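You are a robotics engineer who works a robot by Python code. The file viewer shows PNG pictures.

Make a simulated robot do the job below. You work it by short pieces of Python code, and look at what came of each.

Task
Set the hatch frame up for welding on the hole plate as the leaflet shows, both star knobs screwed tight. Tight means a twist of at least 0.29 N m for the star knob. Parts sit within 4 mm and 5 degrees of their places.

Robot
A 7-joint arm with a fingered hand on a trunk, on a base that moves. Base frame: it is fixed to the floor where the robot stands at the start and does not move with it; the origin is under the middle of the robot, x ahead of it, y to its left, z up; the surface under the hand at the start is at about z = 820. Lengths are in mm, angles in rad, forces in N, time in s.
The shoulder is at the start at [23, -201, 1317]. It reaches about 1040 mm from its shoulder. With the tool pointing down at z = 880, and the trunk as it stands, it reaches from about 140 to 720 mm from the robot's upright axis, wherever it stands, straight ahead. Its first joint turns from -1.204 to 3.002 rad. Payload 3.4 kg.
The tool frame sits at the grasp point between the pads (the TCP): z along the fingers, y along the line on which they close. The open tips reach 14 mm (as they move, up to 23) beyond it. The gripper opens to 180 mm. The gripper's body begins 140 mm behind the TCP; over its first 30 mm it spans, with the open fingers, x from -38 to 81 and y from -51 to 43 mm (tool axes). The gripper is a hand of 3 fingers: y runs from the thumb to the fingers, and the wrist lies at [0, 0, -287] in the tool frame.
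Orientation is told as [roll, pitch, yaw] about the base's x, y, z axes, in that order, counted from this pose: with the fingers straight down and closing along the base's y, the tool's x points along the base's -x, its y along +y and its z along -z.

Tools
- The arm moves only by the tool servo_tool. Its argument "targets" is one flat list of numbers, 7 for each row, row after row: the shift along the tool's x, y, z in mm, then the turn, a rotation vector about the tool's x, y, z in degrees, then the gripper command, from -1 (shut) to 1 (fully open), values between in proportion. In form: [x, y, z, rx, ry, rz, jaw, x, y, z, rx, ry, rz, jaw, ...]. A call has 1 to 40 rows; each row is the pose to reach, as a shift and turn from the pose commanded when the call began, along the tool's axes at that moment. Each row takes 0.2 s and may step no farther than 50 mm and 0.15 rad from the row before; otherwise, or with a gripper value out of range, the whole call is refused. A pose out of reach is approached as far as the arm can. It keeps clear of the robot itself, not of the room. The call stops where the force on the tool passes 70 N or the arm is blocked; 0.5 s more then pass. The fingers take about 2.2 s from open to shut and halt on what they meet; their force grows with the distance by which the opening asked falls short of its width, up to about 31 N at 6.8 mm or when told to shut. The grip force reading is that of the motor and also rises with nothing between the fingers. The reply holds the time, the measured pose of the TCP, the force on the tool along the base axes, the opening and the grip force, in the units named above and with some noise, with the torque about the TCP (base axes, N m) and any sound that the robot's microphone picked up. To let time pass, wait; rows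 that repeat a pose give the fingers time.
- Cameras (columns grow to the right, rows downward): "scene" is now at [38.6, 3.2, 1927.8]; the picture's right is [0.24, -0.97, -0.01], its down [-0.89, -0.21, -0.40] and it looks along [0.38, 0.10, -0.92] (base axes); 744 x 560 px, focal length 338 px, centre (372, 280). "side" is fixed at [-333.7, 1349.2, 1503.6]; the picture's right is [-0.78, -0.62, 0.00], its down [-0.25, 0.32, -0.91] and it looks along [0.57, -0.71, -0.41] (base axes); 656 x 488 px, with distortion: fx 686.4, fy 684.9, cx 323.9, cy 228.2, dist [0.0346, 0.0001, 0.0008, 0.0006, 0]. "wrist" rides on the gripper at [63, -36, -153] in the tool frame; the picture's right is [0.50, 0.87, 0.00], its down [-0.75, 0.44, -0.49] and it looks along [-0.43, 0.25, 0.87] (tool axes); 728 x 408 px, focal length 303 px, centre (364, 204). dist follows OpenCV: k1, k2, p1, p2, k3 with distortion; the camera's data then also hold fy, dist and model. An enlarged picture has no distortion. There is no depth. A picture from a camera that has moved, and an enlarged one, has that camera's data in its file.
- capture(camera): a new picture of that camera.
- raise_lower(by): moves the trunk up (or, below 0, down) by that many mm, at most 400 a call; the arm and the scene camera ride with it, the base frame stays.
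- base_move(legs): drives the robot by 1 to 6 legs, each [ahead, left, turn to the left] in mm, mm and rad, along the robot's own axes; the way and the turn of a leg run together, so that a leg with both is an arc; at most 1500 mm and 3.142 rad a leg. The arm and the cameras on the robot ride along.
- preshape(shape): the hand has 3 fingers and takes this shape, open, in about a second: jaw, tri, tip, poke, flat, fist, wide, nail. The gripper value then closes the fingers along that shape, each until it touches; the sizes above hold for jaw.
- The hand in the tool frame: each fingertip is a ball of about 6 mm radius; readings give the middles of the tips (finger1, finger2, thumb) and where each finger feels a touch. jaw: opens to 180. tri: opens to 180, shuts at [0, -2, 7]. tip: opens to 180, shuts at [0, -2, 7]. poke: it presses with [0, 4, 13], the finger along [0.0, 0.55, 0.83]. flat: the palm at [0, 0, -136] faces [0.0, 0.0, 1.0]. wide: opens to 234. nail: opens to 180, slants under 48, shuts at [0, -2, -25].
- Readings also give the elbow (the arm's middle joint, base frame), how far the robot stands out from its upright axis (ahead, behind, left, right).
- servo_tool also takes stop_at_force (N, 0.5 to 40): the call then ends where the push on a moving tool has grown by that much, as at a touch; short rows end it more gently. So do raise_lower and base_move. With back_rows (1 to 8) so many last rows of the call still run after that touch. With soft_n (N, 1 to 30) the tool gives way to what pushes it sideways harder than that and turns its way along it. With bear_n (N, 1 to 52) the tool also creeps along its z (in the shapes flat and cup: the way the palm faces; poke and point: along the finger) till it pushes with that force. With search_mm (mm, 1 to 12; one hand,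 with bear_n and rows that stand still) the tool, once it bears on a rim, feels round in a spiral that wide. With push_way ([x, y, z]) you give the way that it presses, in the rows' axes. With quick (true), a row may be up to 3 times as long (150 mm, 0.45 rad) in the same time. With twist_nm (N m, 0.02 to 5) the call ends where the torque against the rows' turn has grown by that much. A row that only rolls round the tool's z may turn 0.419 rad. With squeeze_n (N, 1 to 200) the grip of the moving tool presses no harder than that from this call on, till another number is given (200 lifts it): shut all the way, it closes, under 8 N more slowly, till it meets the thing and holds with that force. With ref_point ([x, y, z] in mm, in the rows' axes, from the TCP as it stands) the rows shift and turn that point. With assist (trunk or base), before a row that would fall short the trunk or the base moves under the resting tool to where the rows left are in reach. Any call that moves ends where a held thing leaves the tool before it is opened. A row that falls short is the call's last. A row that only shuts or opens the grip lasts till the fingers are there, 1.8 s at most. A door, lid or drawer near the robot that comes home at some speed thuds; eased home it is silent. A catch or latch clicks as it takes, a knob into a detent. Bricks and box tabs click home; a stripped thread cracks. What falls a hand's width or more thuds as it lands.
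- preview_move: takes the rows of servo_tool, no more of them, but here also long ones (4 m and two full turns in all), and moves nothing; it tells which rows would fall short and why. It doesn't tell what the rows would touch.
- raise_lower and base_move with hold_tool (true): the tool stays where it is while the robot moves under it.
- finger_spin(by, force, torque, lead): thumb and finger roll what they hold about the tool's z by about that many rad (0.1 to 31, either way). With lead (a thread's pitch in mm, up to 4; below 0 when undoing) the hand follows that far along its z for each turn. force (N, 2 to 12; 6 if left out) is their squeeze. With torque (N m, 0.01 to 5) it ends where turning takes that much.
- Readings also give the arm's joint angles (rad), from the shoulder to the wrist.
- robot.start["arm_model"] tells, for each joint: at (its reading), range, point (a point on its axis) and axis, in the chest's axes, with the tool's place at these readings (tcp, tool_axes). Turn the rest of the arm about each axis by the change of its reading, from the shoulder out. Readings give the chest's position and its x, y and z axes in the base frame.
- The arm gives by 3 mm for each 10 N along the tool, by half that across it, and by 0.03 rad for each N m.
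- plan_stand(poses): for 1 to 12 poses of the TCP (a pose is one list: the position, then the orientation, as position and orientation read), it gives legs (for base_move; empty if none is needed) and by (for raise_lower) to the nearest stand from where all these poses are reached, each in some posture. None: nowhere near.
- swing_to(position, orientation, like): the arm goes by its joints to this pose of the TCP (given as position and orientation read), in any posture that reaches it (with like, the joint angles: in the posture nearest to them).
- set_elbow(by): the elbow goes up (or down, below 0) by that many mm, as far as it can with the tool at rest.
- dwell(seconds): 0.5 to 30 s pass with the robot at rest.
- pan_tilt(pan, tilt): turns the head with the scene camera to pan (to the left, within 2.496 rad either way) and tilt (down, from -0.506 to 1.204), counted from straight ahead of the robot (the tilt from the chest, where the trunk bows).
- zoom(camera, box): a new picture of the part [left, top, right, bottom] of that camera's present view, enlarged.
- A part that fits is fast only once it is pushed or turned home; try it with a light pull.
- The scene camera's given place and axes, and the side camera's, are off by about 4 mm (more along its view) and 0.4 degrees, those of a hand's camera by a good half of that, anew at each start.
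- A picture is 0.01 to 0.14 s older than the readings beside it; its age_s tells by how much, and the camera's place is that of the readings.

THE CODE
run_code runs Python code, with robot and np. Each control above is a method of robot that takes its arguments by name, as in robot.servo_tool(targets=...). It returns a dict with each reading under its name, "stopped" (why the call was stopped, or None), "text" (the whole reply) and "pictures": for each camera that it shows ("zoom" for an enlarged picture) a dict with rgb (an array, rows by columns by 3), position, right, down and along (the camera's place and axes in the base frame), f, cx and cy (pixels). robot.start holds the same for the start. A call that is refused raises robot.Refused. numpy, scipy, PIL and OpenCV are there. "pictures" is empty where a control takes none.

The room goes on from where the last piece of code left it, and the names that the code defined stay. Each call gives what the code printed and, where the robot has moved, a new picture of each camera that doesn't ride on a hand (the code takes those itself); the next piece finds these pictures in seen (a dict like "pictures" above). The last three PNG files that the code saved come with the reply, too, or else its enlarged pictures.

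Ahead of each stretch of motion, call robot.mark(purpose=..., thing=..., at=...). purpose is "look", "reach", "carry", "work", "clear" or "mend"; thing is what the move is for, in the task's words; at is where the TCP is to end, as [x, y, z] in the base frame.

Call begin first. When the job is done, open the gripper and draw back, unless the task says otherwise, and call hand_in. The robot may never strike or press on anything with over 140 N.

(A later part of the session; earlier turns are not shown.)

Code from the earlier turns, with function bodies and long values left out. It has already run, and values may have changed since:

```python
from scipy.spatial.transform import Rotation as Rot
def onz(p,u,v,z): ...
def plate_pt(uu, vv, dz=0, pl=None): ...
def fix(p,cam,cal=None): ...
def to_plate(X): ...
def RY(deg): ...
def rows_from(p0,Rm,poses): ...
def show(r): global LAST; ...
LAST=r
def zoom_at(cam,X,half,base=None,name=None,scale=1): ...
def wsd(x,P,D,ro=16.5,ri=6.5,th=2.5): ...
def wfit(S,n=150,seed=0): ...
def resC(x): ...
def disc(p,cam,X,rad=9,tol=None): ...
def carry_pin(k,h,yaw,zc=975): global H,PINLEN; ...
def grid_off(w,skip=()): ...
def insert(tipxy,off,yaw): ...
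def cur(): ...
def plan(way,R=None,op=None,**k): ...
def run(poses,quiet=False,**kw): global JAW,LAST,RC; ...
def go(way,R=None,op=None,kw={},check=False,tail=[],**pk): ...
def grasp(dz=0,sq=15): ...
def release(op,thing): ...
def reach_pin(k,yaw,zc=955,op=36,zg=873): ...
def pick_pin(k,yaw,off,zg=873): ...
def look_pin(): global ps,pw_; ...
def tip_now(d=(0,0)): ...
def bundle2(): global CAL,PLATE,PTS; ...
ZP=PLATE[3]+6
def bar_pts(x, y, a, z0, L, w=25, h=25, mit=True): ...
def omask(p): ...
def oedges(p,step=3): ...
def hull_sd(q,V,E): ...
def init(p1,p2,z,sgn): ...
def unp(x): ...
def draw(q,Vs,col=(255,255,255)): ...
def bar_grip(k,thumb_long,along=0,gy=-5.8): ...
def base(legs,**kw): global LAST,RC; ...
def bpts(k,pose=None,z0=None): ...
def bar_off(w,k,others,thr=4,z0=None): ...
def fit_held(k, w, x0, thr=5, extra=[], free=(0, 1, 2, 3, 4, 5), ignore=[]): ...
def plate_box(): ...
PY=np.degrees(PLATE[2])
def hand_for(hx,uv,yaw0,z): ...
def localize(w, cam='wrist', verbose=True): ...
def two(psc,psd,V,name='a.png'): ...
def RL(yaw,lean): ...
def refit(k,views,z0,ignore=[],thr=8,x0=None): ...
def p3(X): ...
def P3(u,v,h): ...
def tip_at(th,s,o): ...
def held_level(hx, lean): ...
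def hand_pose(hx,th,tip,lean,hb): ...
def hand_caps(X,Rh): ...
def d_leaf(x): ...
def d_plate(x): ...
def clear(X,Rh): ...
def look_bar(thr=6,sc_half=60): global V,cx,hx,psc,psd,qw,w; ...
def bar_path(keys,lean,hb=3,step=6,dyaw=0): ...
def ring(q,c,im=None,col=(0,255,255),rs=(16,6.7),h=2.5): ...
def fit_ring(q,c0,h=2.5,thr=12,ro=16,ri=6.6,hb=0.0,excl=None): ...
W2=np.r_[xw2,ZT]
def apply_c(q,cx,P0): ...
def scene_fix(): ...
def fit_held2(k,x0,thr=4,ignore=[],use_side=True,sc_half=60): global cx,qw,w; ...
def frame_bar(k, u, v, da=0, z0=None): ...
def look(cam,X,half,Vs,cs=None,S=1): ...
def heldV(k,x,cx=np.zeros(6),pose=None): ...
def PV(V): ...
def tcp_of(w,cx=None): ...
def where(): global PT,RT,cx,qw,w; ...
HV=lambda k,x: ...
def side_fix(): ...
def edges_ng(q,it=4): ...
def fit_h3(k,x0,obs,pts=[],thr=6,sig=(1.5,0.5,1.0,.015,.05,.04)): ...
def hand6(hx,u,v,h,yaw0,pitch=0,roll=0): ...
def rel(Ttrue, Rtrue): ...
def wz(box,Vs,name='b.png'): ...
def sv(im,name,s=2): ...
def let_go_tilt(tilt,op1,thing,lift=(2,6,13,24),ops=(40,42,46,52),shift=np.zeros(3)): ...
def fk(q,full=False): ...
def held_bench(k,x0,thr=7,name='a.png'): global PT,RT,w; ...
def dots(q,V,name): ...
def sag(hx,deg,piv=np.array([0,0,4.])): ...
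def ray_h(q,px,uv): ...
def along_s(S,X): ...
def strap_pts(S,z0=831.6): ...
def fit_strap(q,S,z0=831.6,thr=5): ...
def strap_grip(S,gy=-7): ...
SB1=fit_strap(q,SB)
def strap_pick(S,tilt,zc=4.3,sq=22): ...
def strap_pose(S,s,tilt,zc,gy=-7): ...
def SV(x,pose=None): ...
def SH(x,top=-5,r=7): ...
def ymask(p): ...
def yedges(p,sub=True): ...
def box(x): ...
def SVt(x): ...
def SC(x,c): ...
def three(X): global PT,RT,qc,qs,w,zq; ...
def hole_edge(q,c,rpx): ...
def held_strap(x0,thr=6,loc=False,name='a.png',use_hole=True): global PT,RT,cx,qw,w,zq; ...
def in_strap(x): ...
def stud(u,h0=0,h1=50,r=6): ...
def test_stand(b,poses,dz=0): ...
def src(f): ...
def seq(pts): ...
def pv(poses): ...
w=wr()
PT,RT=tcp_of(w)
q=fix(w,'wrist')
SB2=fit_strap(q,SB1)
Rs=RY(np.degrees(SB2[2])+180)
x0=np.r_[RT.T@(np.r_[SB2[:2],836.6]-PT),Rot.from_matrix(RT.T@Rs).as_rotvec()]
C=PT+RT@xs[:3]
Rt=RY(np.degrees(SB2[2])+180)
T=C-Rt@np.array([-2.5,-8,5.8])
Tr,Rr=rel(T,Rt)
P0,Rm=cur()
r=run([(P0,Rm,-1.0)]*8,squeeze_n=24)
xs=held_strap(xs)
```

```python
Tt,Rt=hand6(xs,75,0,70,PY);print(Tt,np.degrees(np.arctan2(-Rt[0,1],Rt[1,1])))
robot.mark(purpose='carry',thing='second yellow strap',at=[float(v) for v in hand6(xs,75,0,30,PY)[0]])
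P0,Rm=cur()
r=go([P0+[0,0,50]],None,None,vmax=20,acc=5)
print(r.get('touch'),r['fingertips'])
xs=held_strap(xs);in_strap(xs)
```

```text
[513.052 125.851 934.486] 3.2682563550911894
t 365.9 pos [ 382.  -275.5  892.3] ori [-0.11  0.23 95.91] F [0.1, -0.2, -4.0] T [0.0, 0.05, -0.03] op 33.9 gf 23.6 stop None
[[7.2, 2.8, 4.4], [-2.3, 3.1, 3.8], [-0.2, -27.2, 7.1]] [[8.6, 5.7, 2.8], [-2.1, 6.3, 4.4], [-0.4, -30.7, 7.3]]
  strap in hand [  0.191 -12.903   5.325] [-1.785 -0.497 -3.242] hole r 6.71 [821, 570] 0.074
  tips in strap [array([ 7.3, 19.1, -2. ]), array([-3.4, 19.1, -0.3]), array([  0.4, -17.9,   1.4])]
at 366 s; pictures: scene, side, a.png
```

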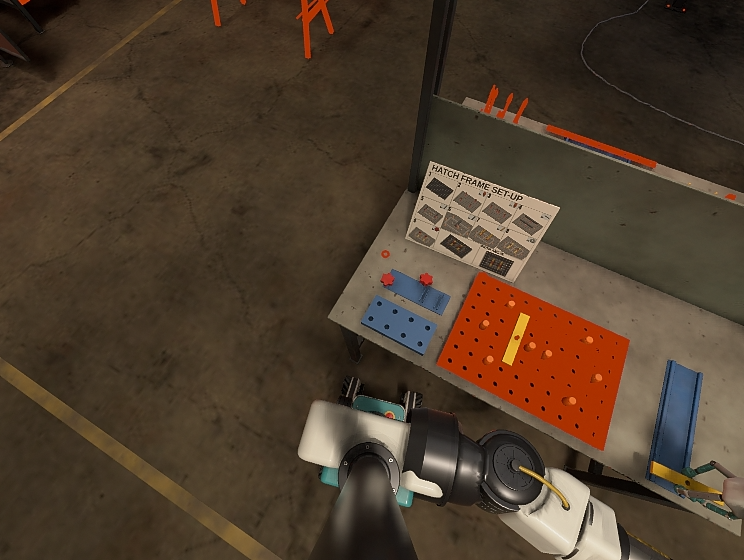

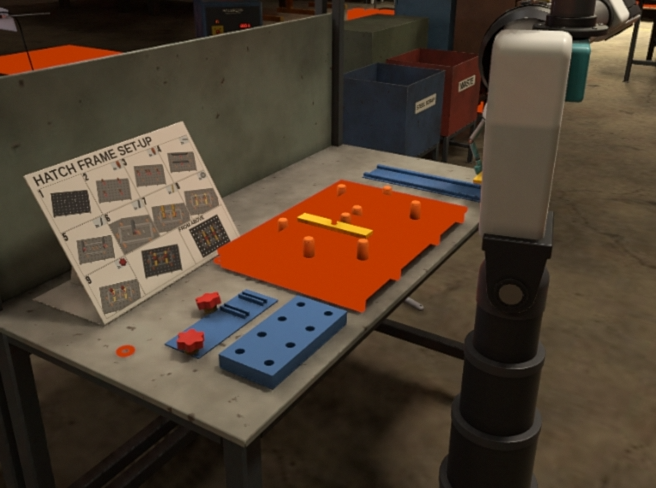

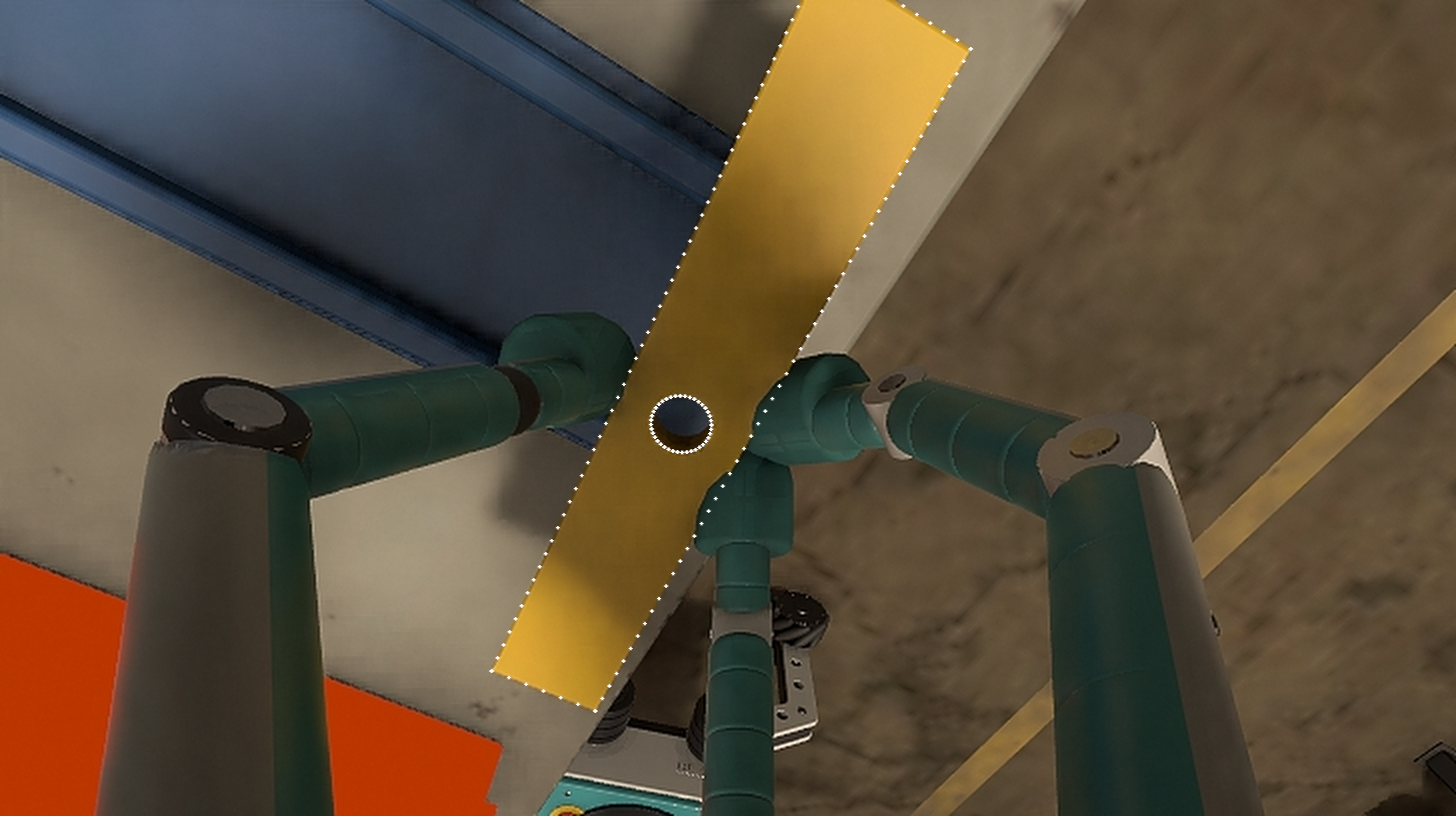

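```python
Tt,Rt=hand6(xs,75,0,66,PY);P0,Rm=cur()
way=[[P0[0]+10,P0[1]+30,950],[Tt[0]-10,Tt[1]-30,952],Tt]
poses=plan(way,Rt,None,turn=(0.05,0.9),rad=50,vmax=30,acc=7);print(len(poses))
t=robot.preview_move(targets=rows_from(P0,Rm,poses))['text'];print(t)
if 'fall short' not in t:
    r=run(poses);print(r.get('touch'),r['fingertips'],r['joint angles'])
    xs=held_strap(xs,loc=True);in_strap(xs)
    C=PT+RT@xs[:3];print(to_plate(C),C[2]-ZP)
```

```text
20
every row is in reach
fingertips at the last pose, as now bent (base frame): [[505.0, 133.0, 927.0], [515.0, 134.0, 926.0], [514.0, 97.0, 924.0]]
t 371.1 pos [512.4 128.6 930.5] ori [-1.66  0.52  2.69] F [-0.1, -0.5, -3.8] T [0.08, -0.01, 0.02] op 33.1 gf 24.0 stop None
[[8.6, 2.4, 3.5], [-1.9, 3.1, 3.9], [0.8, -27.1, 6.0]] [[7.9, 5.9, 3.7], [-2.1, 6.3, 4.4], [-0.4, -29.5, 6.3]] [1.037, 1.627, -1.321, 1.812, -1.641, 1.306, 2.084]
  localize 7 [0.197 1.541 0.04 ] [-0.042  0.006 -0.019] res px 0.08
  true tcp [513.8 129.  930.5] [61.1  1.7] yaw 2.75
  strap in hand [  0.262 -12.887   5.572] [-1.009 -2.031 -3.678] hole r 6.81 [696, 521] 0.078
  tips in strap [array([ 6.4, 19.3, -1.8]), array([-3.6, 19. , -0.7]), array([  0.4, -16.6,   0.4])]
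[74.144  0.611] 65.40121890986381
at 371 s; pictures: scene, side, a.png
```

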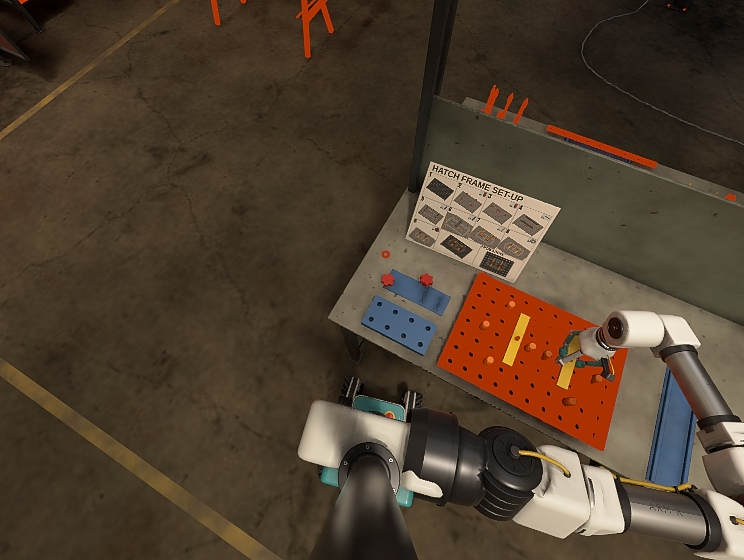

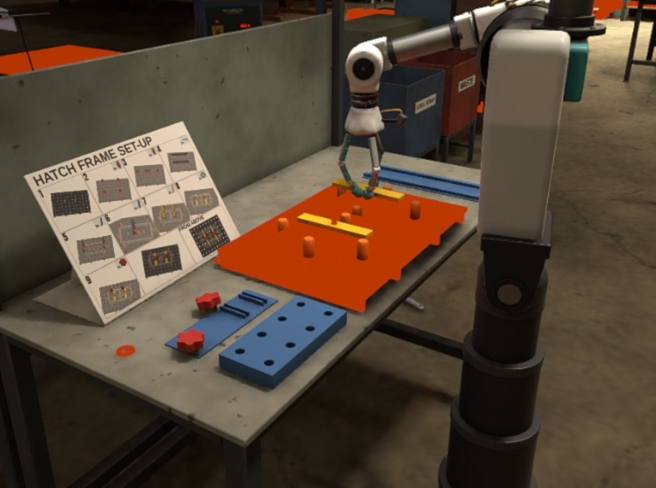

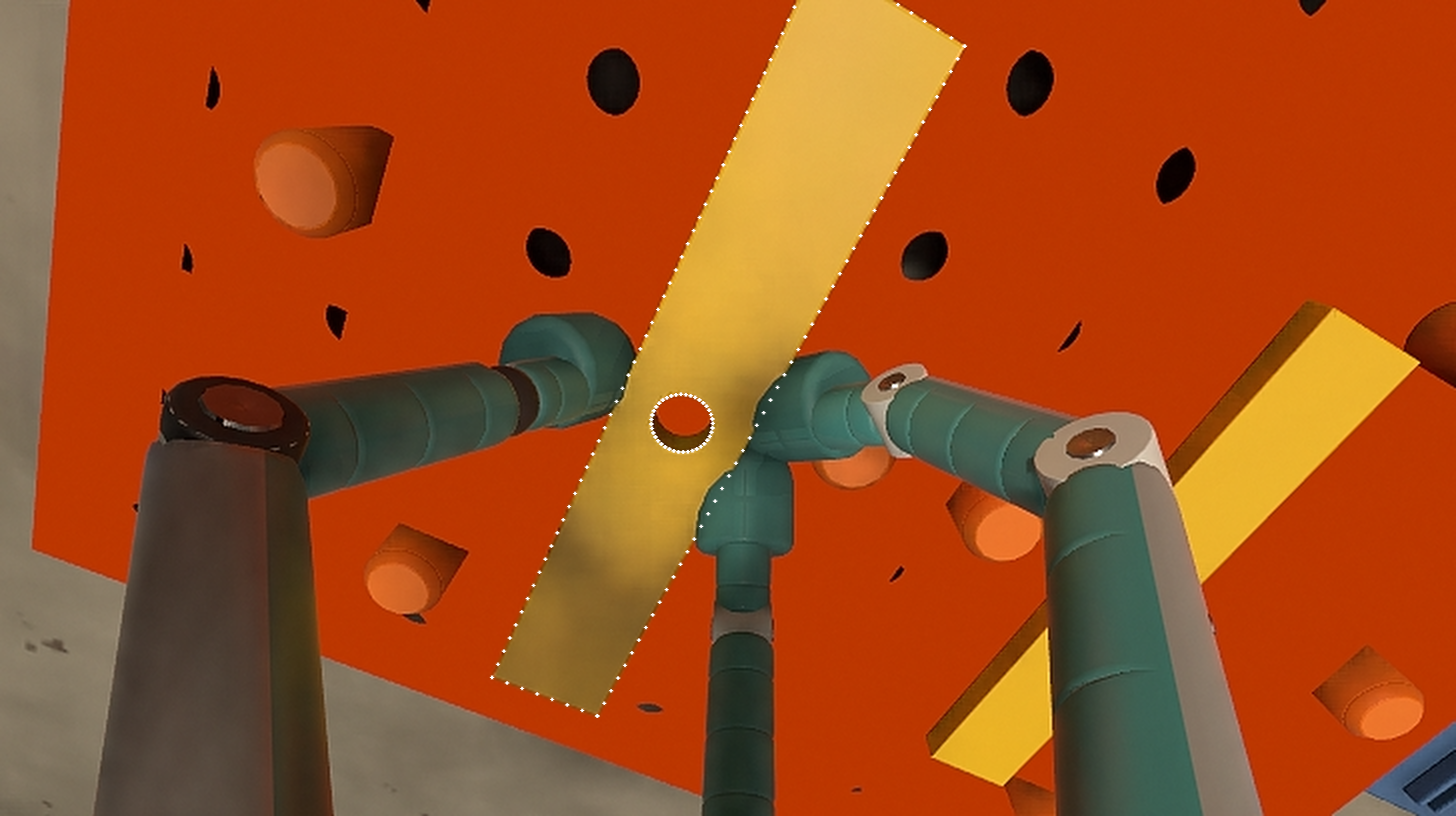

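```python
T1,R1=rel(*hand6(xs,75,0,58,PY));T2,R2=rel(*hand6(xs,75,0,28,PY))
P0,Rm=cur()
poses=[(P0+(T1-P0)*0.6,R1,-1.0),(T1,R1,-1.0)]+[(T1+(T2-T1)*f,R1,-1.0) for f in np.array([2,4.5,7.5,11,15,19,23,26,28,30])/30]
r=run(poses,stop_at_force=6);print(r.get('touch'),r['fingertips'])
xs=held_strap(xs,loc=True);in_strap(xs)
C=PT+RT@xs[:3];print(to_plate(C),C[2]-ZP);Rs=RT@Rot.from_rotvec(xs[3:]).as_matrix();print(np.degrees(Rot.from_matrix(RY(PY).T@Rs).as_rotvec()))
```

```text
t 373.9 pos [512.4 126.7 894.7] ori [-1.38  2.18  2.18] F [0.3, -0.6, -0.1] T [-0.03, -0.01, -0.01] op 33.1 gf 24.5 stop None
[[7.0, 4.1, 4.1], [-2.7, 2.7, 4.1], [-0.2, -26.4, 6.0]] [[7.9, 5.9, 3.7], [-2.4, 5.3, 4.4], [-0.4, -29.5, 6.3]]
  localize 5 [0.603 1.688 0.79 ] [-0.007  0.059 -0.028] res px 0.07
  true tcp [512.9 126.9 895.1] [63.1  0.6] yaw 2.25
  strap in hand [ -0.134 -13.517   2.607] [ 4.853 -2.677 -3.307] hole r 8.37 [693, 388] 0.171
  tips in strap [array([ 6.9, 19.9, -0.9]), array([-3.3, 18.7,  0.3]), array([  0.9, -15.6,   5. ])]
[76.65  -0.266] 32.845124653239964
[ 6.084 -0.366  0.409]
at 374 s; pictures: scene, side, a.png
```

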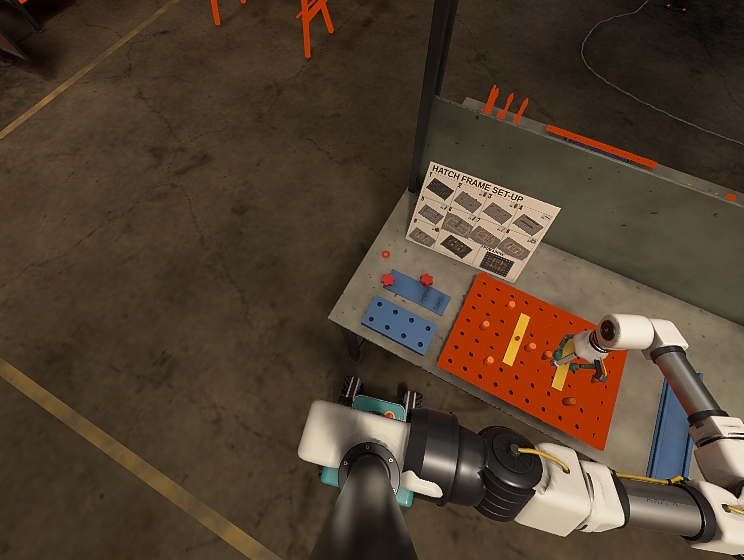

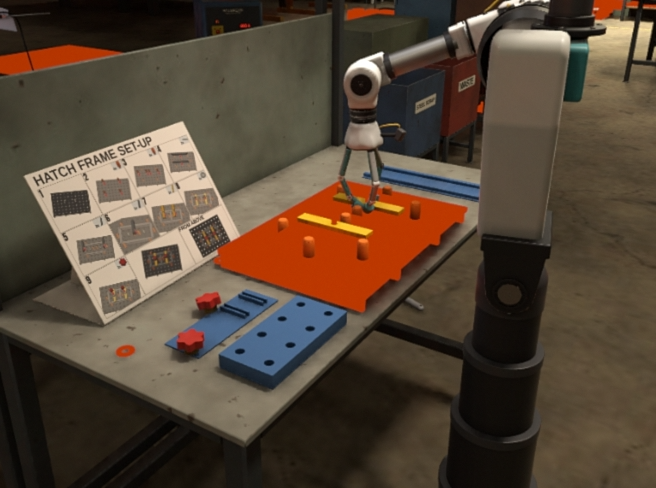

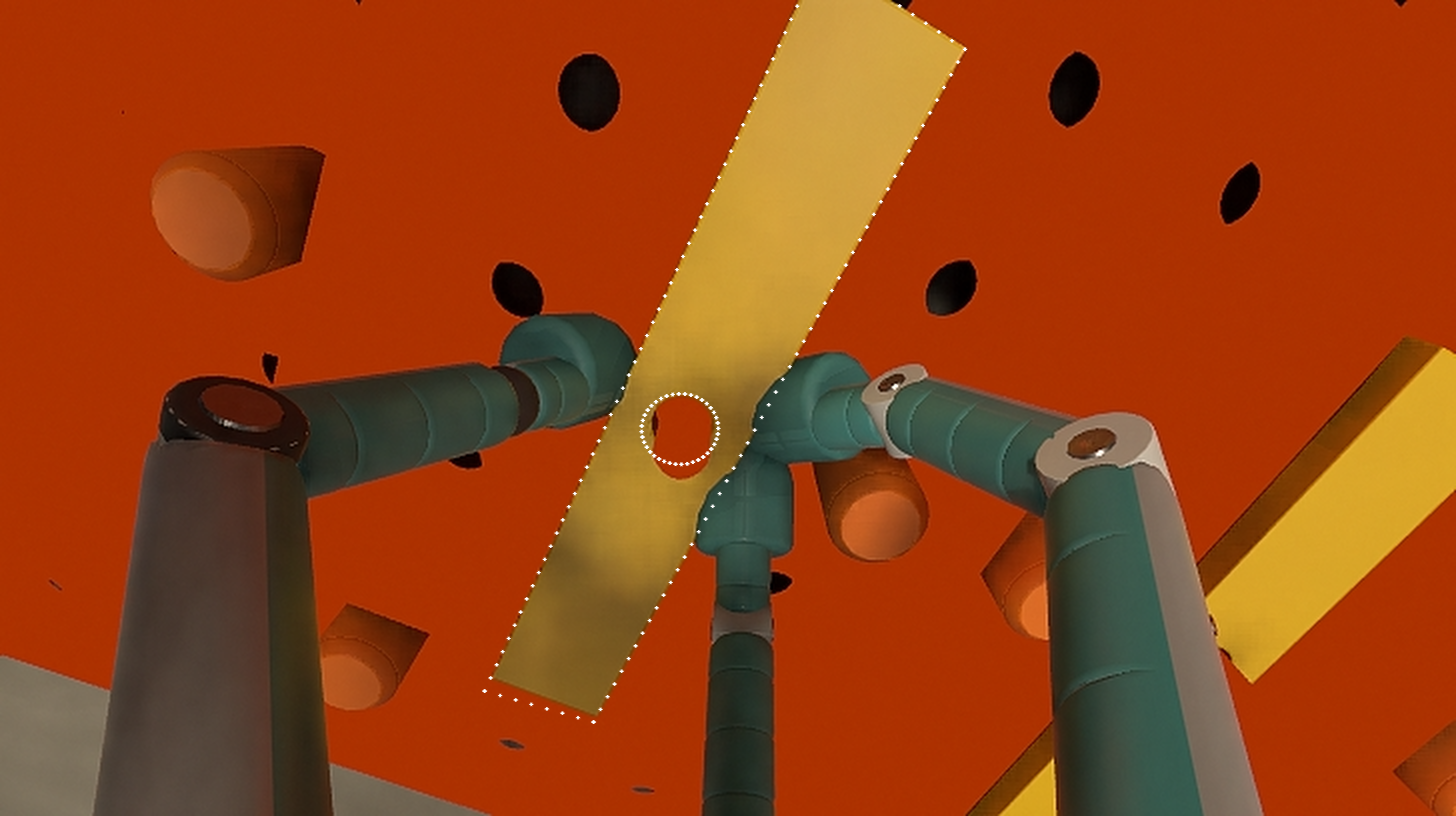

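```python
xs=held_strap(np.array([0.26,-12.9,5.5,-0.018,-0.035,-0.064]),loc=True,use_hole=False)
C=PT+RT@xs[:3];print(to_plate(C),C[2]-ZP);Rs=RT@Rot.from_rotvec(xs[3:]).as_matrix();e=np.degrees(Rot.from_matrix(RY(PY).T@Rs).as_rotvec());print(e)
if abs(C[2]-ZP-30)<1.5 and abs(e[2])<1.5:
    r=release(61,'second yellow strap');print(r['fingertips'],r.get('touch'))
    xs2=held_strap(xs,loc=True,use_hole=False,name='b.png')
    C=PT+RT@xs2[:3];print(to_plate(C),C[2]-ZP);Rs=RT@Rot.from_rotvec(xs2[3:]).as_matrix();print(np.degrees(Rot.from_matrix(RY(PY).T@Rs).as_rotvec()))
```

```text
localize 5 [0.597 1.696 0.787] [-0.007  0.056 -0.025] res px 0.08
  true tcp [512.9 126.9 895.1] [63.1  0.6] yaw 2.25
  strap in hand [  0.321 -12.702   5.883] [-1.251 -2.584 -3.427] hole r 6.75 [697, 505] 0.055
[75.864 -0.793] 29.56641250257053
[-0.019 -0.477  0.402]
t 376.0 pos [512.4 126.7 894.9] ori [-1.43  2.12  2.23] F [0.3, 0.2, -1.1] T [0.02, -0.03, 0.0] op 61.1 gf 0.0 stop None
[[31.9, 18.2, 6.9], [-31.3, 18.3, 6.9], [-0.3, -36.7, 7.8]] None
  localize 4 [0.641 1.659 0.618] [-0.008  0.045 -0.039] res px 0.06
  true tcp [513.  126.9 895.1] [63.1  0.6] yaw 2.26
  strap in hand [  0.397 -12.774   6.025] [-1.262 -2.608 -3.47 ] hole r 6.75 [677, 512] 0.055
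[75.964 -0.84 ] 29.47861975185333
[ 0.003 -0.439  0.355]
at 376 s; pictures: scene, side, a.png, b.png
```

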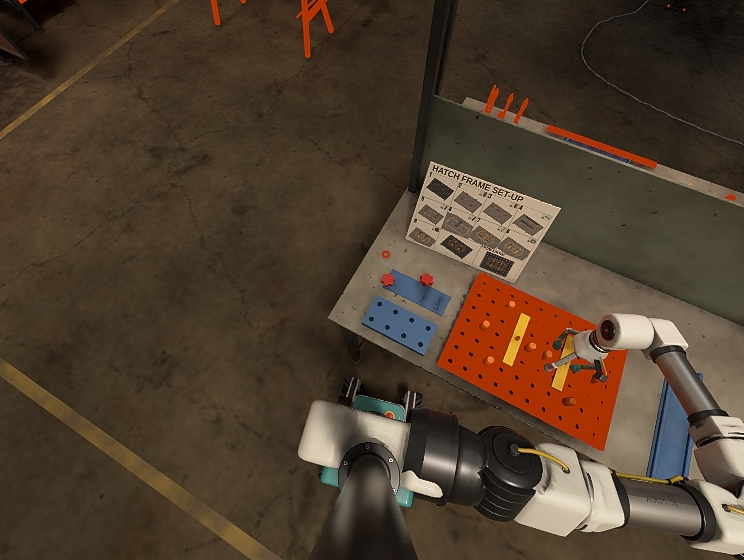

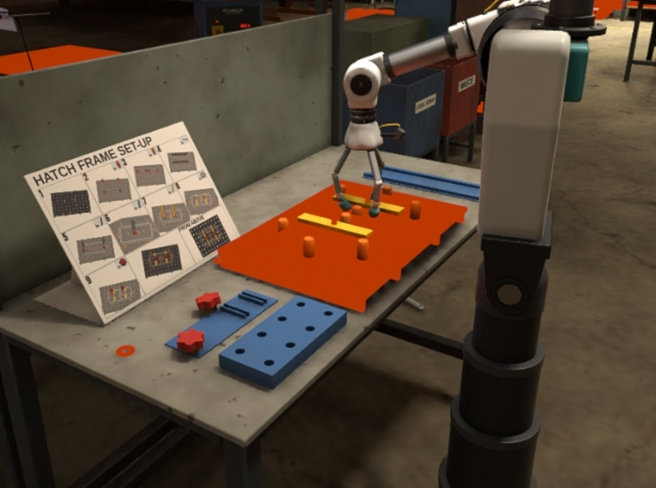

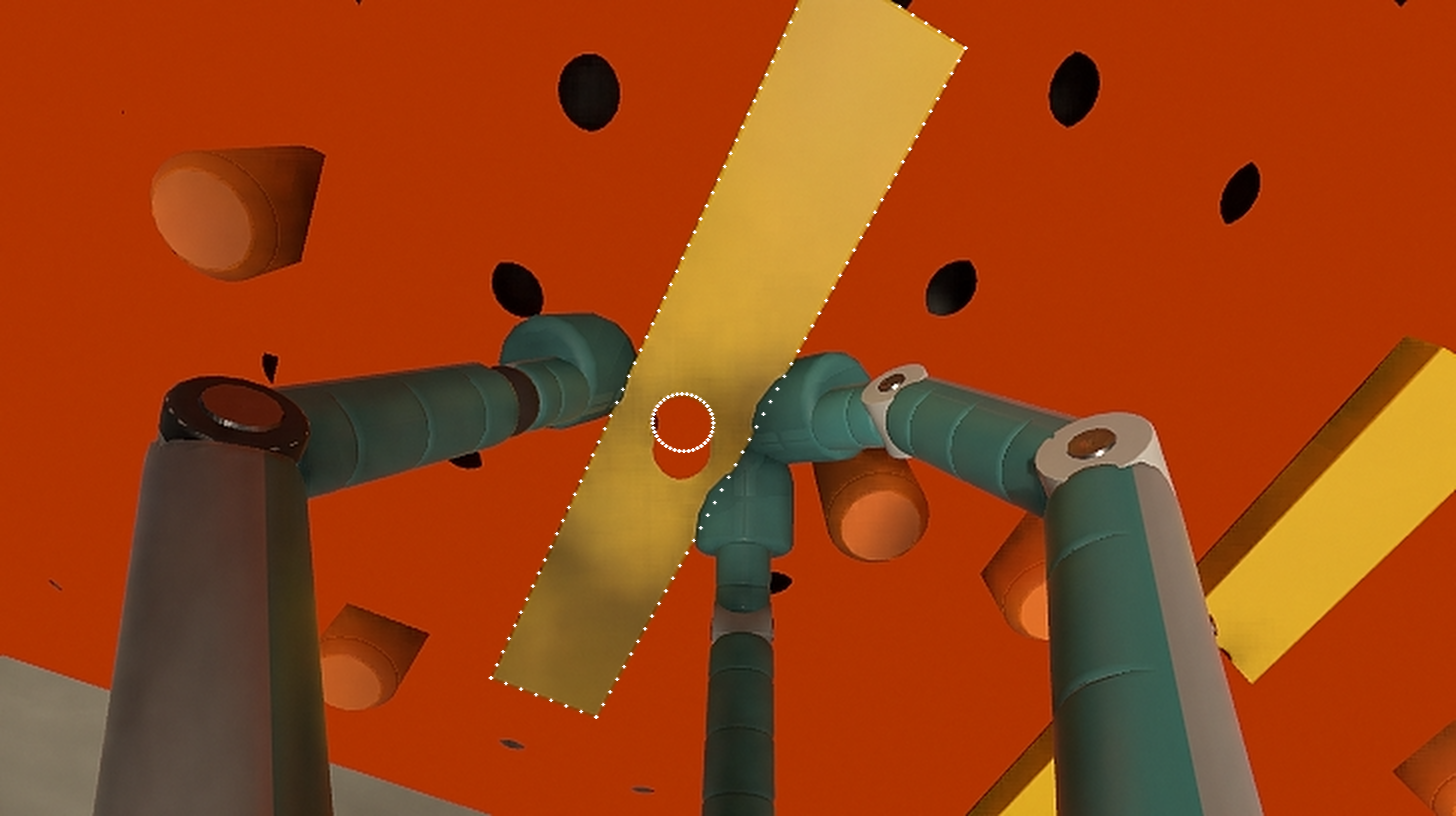

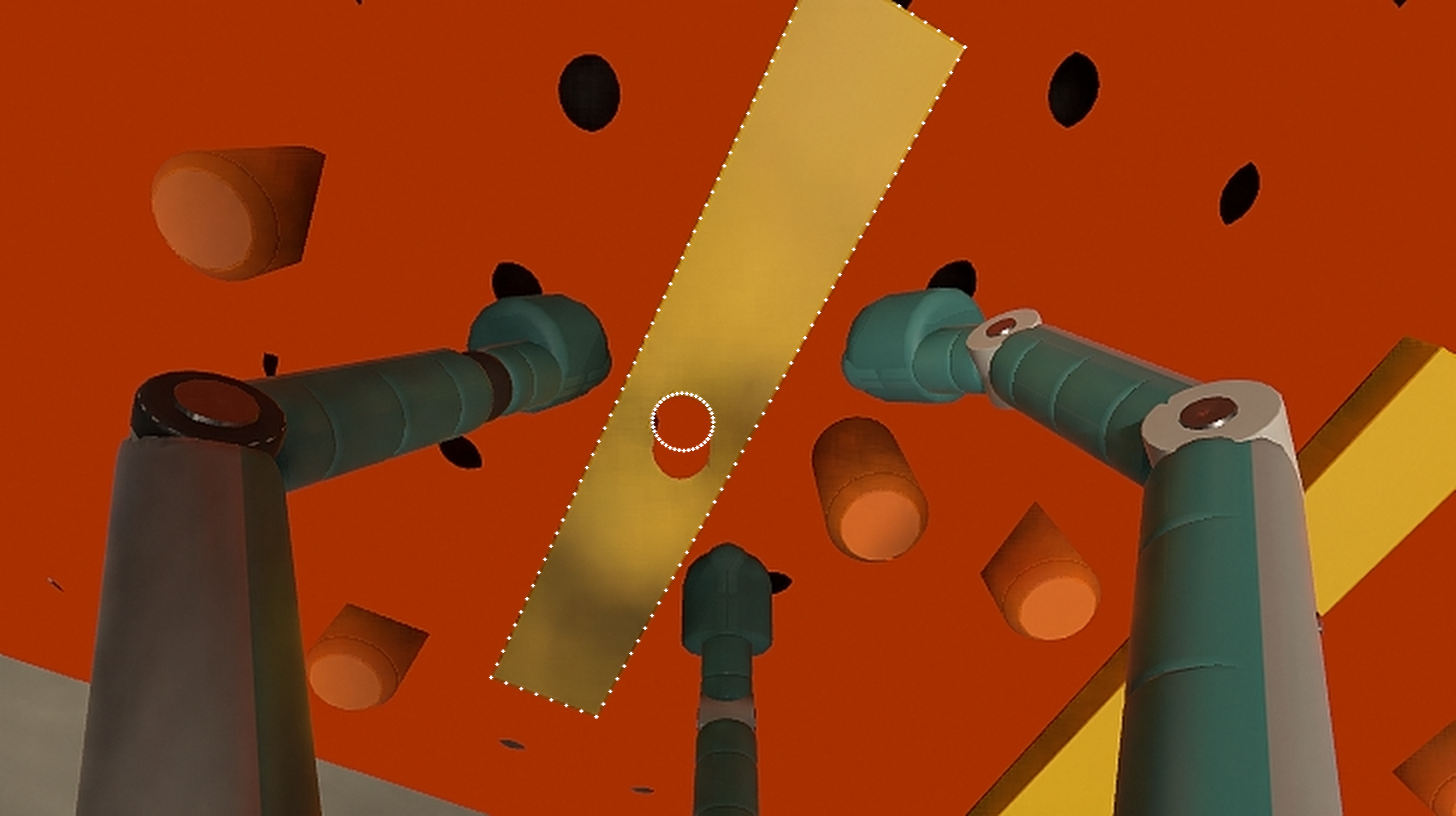

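```python
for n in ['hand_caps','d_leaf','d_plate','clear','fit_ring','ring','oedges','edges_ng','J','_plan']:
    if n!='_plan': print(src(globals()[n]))
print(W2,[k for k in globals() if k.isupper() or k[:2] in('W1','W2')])
print(to_plate([549.5,782.5,818]),to_plate([457,714,818]),to_plate([537,603,818]))
qs=fix(zoom_at('side',plate_pt(-233.6,190,-42),30),'side');sv(qs['rgb'],'a.png')
qc=fix(zoom_at('scene',plate_pt(-330,130,-42),90),'scene');sv(qc['rgb'],'b.png')
```

```text
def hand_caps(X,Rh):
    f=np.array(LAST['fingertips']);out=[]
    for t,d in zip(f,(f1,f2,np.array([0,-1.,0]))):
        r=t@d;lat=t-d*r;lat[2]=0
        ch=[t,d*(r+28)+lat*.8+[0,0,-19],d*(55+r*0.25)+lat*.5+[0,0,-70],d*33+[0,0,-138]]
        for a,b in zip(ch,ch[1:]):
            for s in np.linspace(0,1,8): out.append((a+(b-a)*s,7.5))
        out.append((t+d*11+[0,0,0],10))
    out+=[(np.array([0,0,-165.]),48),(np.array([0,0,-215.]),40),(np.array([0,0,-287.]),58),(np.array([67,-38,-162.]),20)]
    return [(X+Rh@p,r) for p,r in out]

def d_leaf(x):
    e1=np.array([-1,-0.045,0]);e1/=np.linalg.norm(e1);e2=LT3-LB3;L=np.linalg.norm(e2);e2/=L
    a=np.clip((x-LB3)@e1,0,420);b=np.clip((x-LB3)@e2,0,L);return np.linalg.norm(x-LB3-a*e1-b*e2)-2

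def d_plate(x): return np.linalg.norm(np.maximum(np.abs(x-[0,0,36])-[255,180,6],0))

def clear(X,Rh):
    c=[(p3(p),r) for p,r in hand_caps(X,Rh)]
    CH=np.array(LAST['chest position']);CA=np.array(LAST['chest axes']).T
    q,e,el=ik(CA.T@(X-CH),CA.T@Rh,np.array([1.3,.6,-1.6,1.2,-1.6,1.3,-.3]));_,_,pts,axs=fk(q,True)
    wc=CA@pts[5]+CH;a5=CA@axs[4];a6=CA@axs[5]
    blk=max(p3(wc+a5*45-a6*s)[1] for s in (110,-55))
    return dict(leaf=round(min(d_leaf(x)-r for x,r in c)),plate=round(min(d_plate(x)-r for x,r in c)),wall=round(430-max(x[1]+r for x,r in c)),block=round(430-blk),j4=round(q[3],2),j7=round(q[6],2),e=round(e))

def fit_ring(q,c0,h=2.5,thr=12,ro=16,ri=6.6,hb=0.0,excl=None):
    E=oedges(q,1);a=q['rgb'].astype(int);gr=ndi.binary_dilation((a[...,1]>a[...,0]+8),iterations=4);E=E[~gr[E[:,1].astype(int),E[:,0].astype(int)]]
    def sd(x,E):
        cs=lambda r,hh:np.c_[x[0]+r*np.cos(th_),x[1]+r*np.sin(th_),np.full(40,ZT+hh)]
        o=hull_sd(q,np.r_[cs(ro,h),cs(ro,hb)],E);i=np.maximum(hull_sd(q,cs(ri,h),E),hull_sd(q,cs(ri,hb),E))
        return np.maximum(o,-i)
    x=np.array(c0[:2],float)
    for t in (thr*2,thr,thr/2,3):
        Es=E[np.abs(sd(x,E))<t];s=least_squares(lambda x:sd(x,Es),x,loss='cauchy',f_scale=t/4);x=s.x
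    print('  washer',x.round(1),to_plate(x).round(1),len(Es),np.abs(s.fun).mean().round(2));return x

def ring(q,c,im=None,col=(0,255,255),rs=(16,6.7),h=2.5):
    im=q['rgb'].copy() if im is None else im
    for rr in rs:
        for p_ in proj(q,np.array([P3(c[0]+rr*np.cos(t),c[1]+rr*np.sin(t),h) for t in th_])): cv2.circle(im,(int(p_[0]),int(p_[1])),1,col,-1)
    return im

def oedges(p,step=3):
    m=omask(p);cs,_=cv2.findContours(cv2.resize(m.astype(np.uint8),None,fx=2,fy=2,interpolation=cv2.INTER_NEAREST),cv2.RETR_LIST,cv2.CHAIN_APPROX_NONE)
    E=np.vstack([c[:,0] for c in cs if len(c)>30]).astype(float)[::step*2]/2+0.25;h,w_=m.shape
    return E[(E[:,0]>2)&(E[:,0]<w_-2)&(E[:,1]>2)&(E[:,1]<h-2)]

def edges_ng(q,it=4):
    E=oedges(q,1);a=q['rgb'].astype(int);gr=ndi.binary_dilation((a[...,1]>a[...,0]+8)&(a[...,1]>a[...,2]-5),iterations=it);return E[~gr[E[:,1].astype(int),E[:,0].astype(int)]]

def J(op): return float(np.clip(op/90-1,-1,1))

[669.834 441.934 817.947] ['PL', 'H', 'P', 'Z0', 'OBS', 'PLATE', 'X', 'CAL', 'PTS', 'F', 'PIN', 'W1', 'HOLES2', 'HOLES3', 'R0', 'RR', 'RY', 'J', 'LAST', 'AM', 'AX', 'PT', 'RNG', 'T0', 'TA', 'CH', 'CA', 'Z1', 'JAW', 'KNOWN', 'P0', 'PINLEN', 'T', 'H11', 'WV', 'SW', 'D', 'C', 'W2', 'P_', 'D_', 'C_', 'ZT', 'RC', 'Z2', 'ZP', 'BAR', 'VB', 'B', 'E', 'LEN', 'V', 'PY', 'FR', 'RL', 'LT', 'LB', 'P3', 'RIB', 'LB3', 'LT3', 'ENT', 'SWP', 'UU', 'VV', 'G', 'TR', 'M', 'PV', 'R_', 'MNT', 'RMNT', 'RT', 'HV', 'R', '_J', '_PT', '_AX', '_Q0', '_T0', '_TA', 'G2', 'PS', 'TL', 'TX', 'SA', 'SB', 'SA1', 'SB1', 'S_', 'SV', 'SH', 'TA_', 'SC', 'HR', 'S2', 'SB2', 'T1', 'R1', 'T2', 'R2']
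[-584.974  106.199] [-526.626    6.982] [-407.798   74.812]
at 376 s; pictures: a.png, b.png
```

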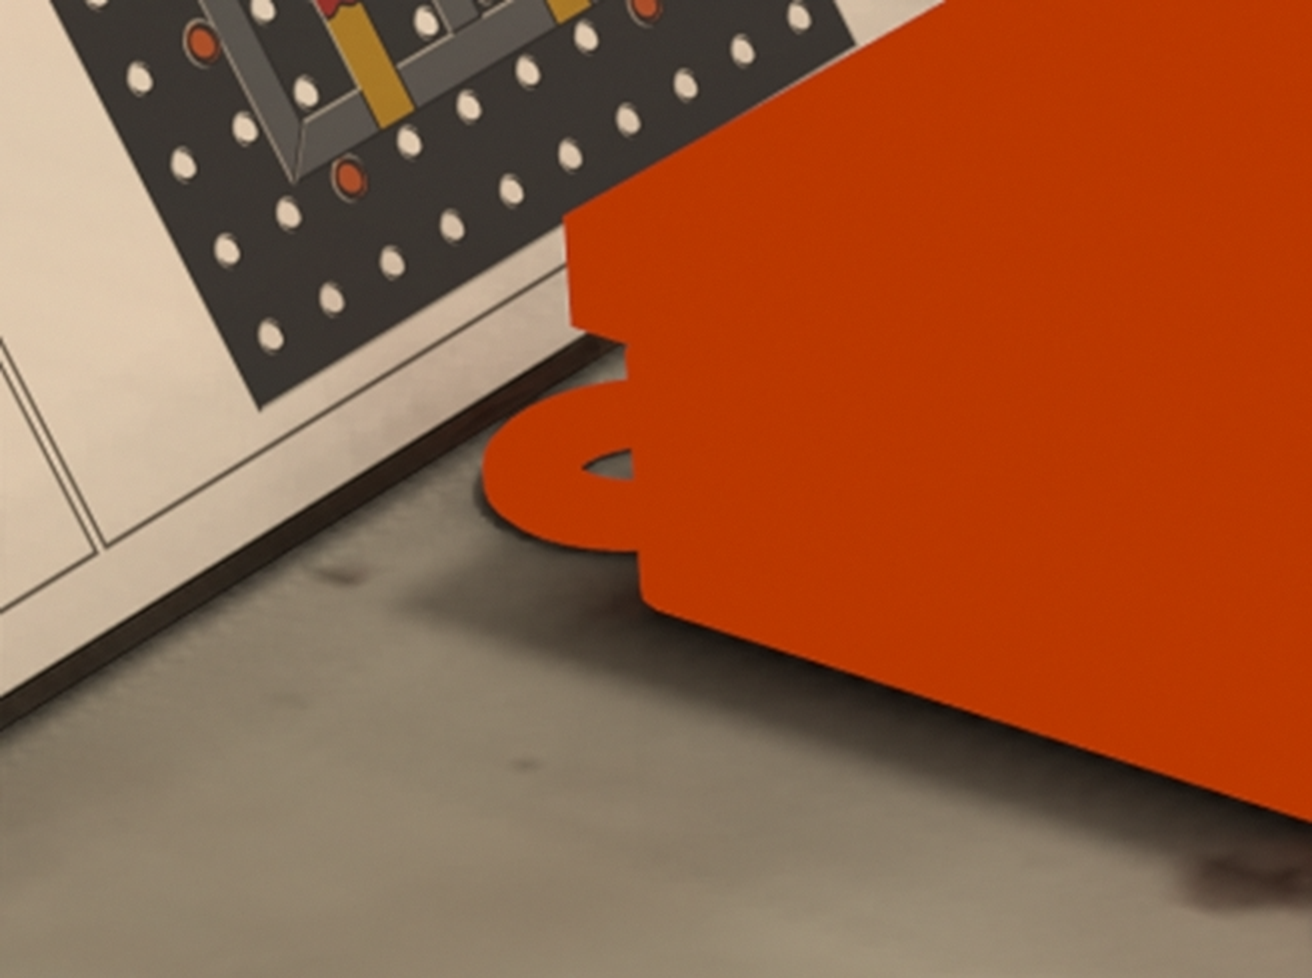

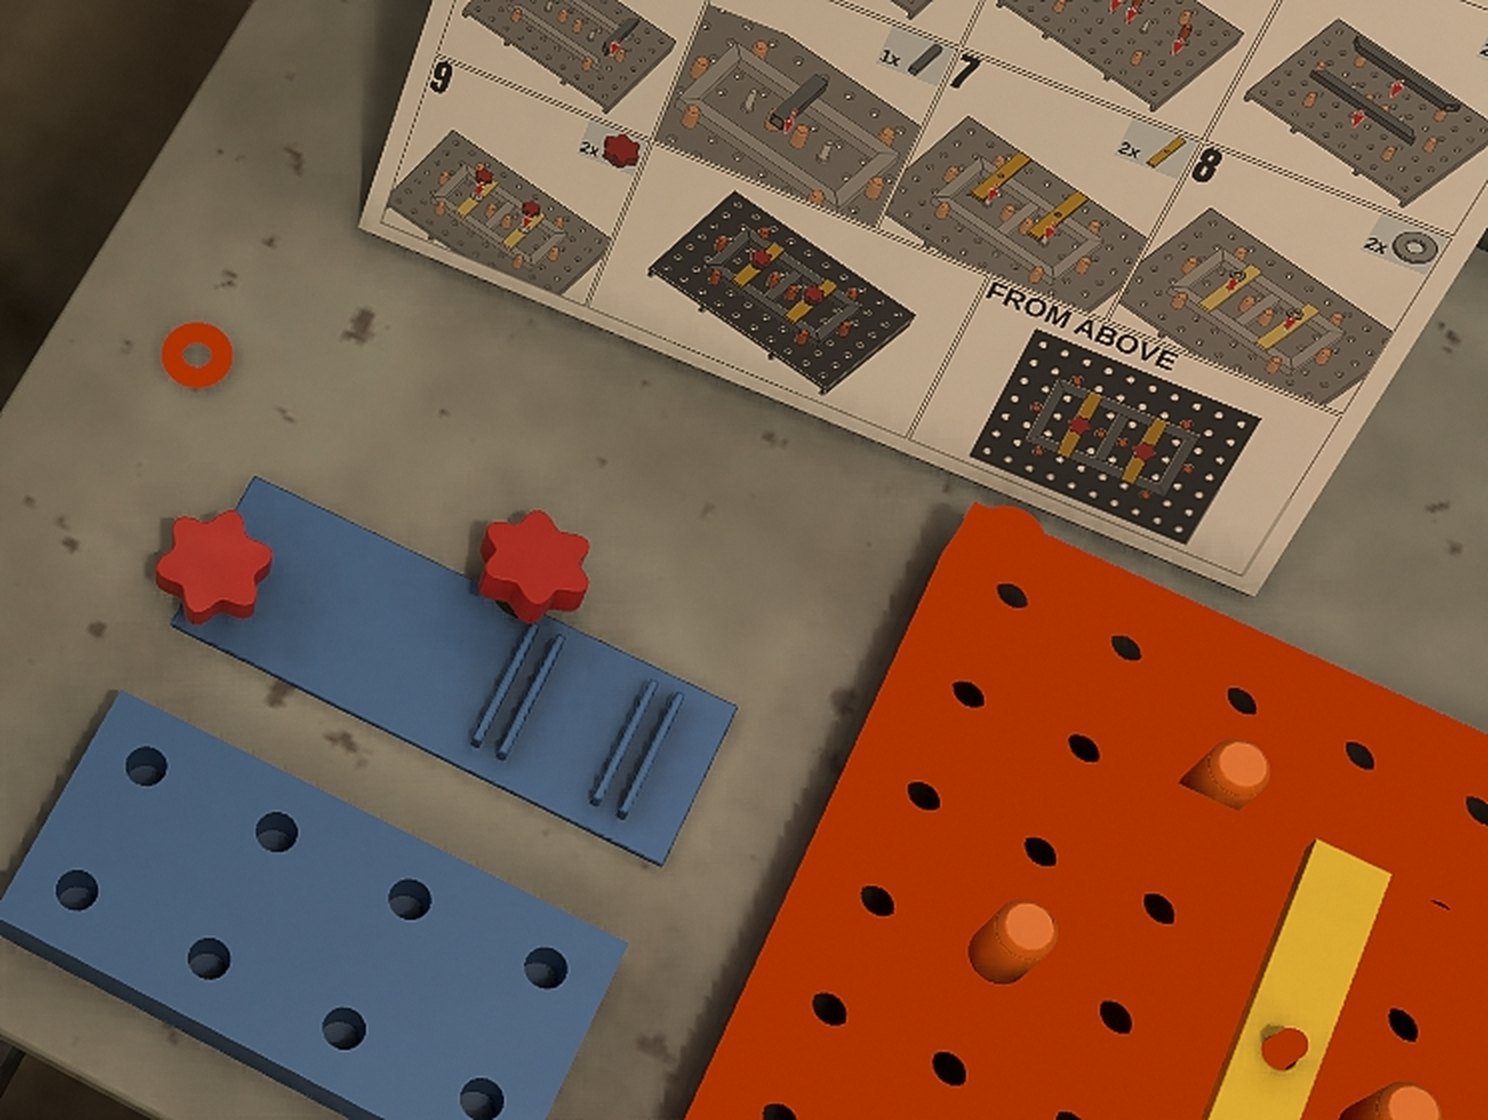

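```python
def tiltR(yaw,tv):
    # hand leaning by tv degrees with its top toward the robot (-v)
    ax=RY(PY)@np.array([0,1,0.]);ax=np.array([-np.sin(np.radians(PY)),np.cos(np.radians(PY)),0])
    return Rot.from_rotvec(ax*np.radians(-tv)).as_matrix()@RY(yaw)
Rp=tiltR(PY+90,12);print(Rp[:,2])
Th=P3(-233,168,120);print(Th,clear(Th,Rp))
P0,Rm=cur()
robot.mark(purpose='reach',thing='washer behind the plate',at=[float(v) for v in P3(-233.6,193,15)])
way=[P0+[0,0,70],P3(-170,135,150),Th]
poses=plan(way,Rp,None,turn=(0.13,0.9),rad=45);print(len(poses))
t=robot.preview_move(targets=rows_from(P0,Rm,poses))['text'];print(t)
print(np.array([np.r_[to_plate(p),p[2]-ZP] for p,_,_ in poses]).round(0))
```

```text
[ 0.207  0.022 -0.978]
[648.127 439.021 937.947] {'leaf': 43, 'plate': 56, 'wall': 195, 'block': 207, 'j4': np.float64(1.57), 'j7': np.float64(0.96), 'e': 0}
21
every row is in reach
fingertips at the last pose, as now bent (base frame): [[636.0, 405.0, 925.0], [629.0, 469.0, 925.0], [686.0, 443.0, 935.0]]
[[  63.    0.   38.]
 [  63.    0.   45.]
 [  63.    0.   56.]
 [  62.    0.   72.]
 [  56.    4.   90.]
 [  39.   14.  103.]
 [  17.   27.  106.]
 [  -6.   40.  106.]
 [ -29.   53.  106.]
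 [ -52.   67.  106.]
 [ -75.   80.  107.]
 [ -97.   93.  107.]
 [-120.  106.  107.]
 [-143.  119.  107.]
 [-166.  132.  104.]
 [-186.  143.   99.]
 [-203.  152.   92.]
 [-216.  159.   86.]
 [-225.  164.   82.]
 [-231.  167.   79.]
 [-233.  168.   78.]]
at 376 s; pictures: scene, side
```

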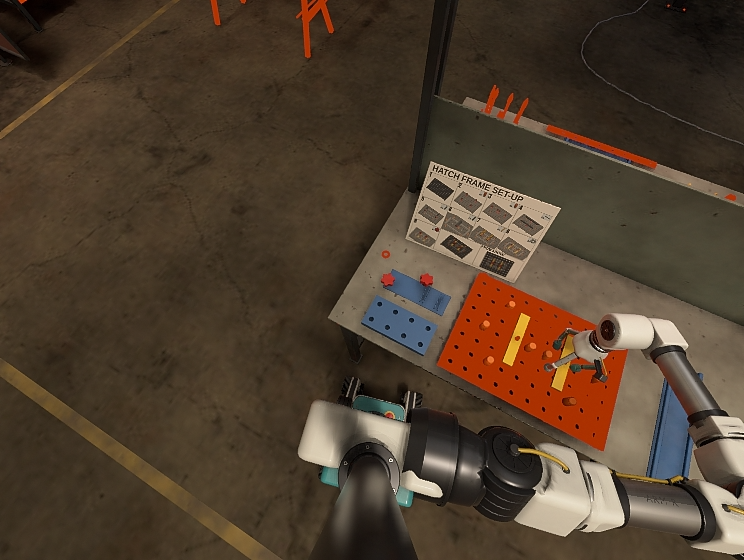

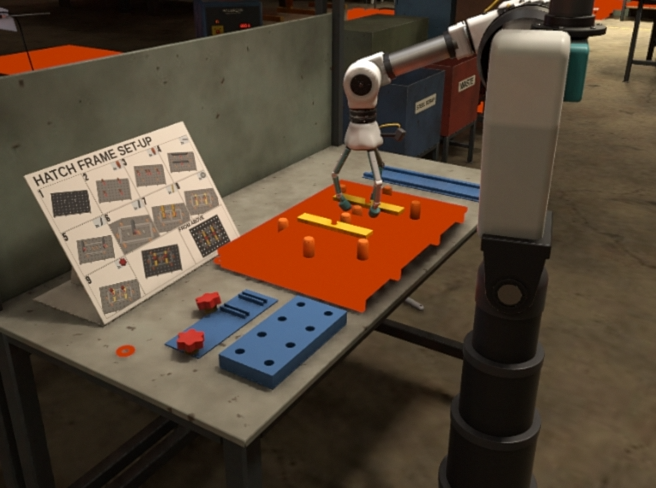

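```python
r=run(poses)
r=robot.preshape(shape='poke');show(r);print(r['text'])
where()
qs=fix(zoom_at('side',Th+[0,0,50],90),'side');sv(qs['rgb'],'a.png')
sv(w['rgb'],'b.png')
```

```text
t 380.6 pos [648.6 437.7 935.6] ori [-11.75   0.06  96.2 ] F [0.0, 0.3, -0.4] T [-0.01, -0.03, 0.02] op 60.9 gf 0.0 stop None
t 382.2 pos [648.7 437.4 935.7] ori [-11.8    0.06  96.2 ] F [0.3, 0.1, 0.4] T [0.0, -0.05, -0.03] op 0.0 gf 0.0 stop None
t: 382.2
position: [648.7, 437.4, 935.7]
orientation: [-0.206, 0.001, 1.679]
contact_force: [0.3, 0.1, 0.4]
wrist_torque: [0.0, -0.05, -0.03]
opening: 0.0
gripper_force: 0.0
shape: poke
fingertips: [[12.1, 6.6, -43.0], [-10.8, 5.5, -41.2], [0.2, 3.1, 7.2]]
joint angles: [1.213, 0.901, -1.279, 1.59, -1.963, 1.449, 0.916]
elbow: [426.1, 116.3, 1240.0]
trunk travel left (down, up): [-430.0, 112.0]
robot x, y, heading: [-0.7, 475.0, 0.355]
stands out: [636.0, 270.0, 263.0, 569.0]
chest position: [9.3, 470.5, 1321.6]
chest axes: [[0.9364, 0.3507, -0.0109], [-0.3506, 0.9365, 0.0048], [0.0119, -0.0007, 0.9999]]
head pan, tilt: [0.239, 1.162]
  localize 6 [ 0.281  0.046 -0.713] [-0.016 -0.107 -0.061] res px 0.08
  true tcp [648.9 437.3 935.9] [-231.2  168.6] yaw 96.1
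at 382 s; pictures: scene, side, a.png, b.png
```

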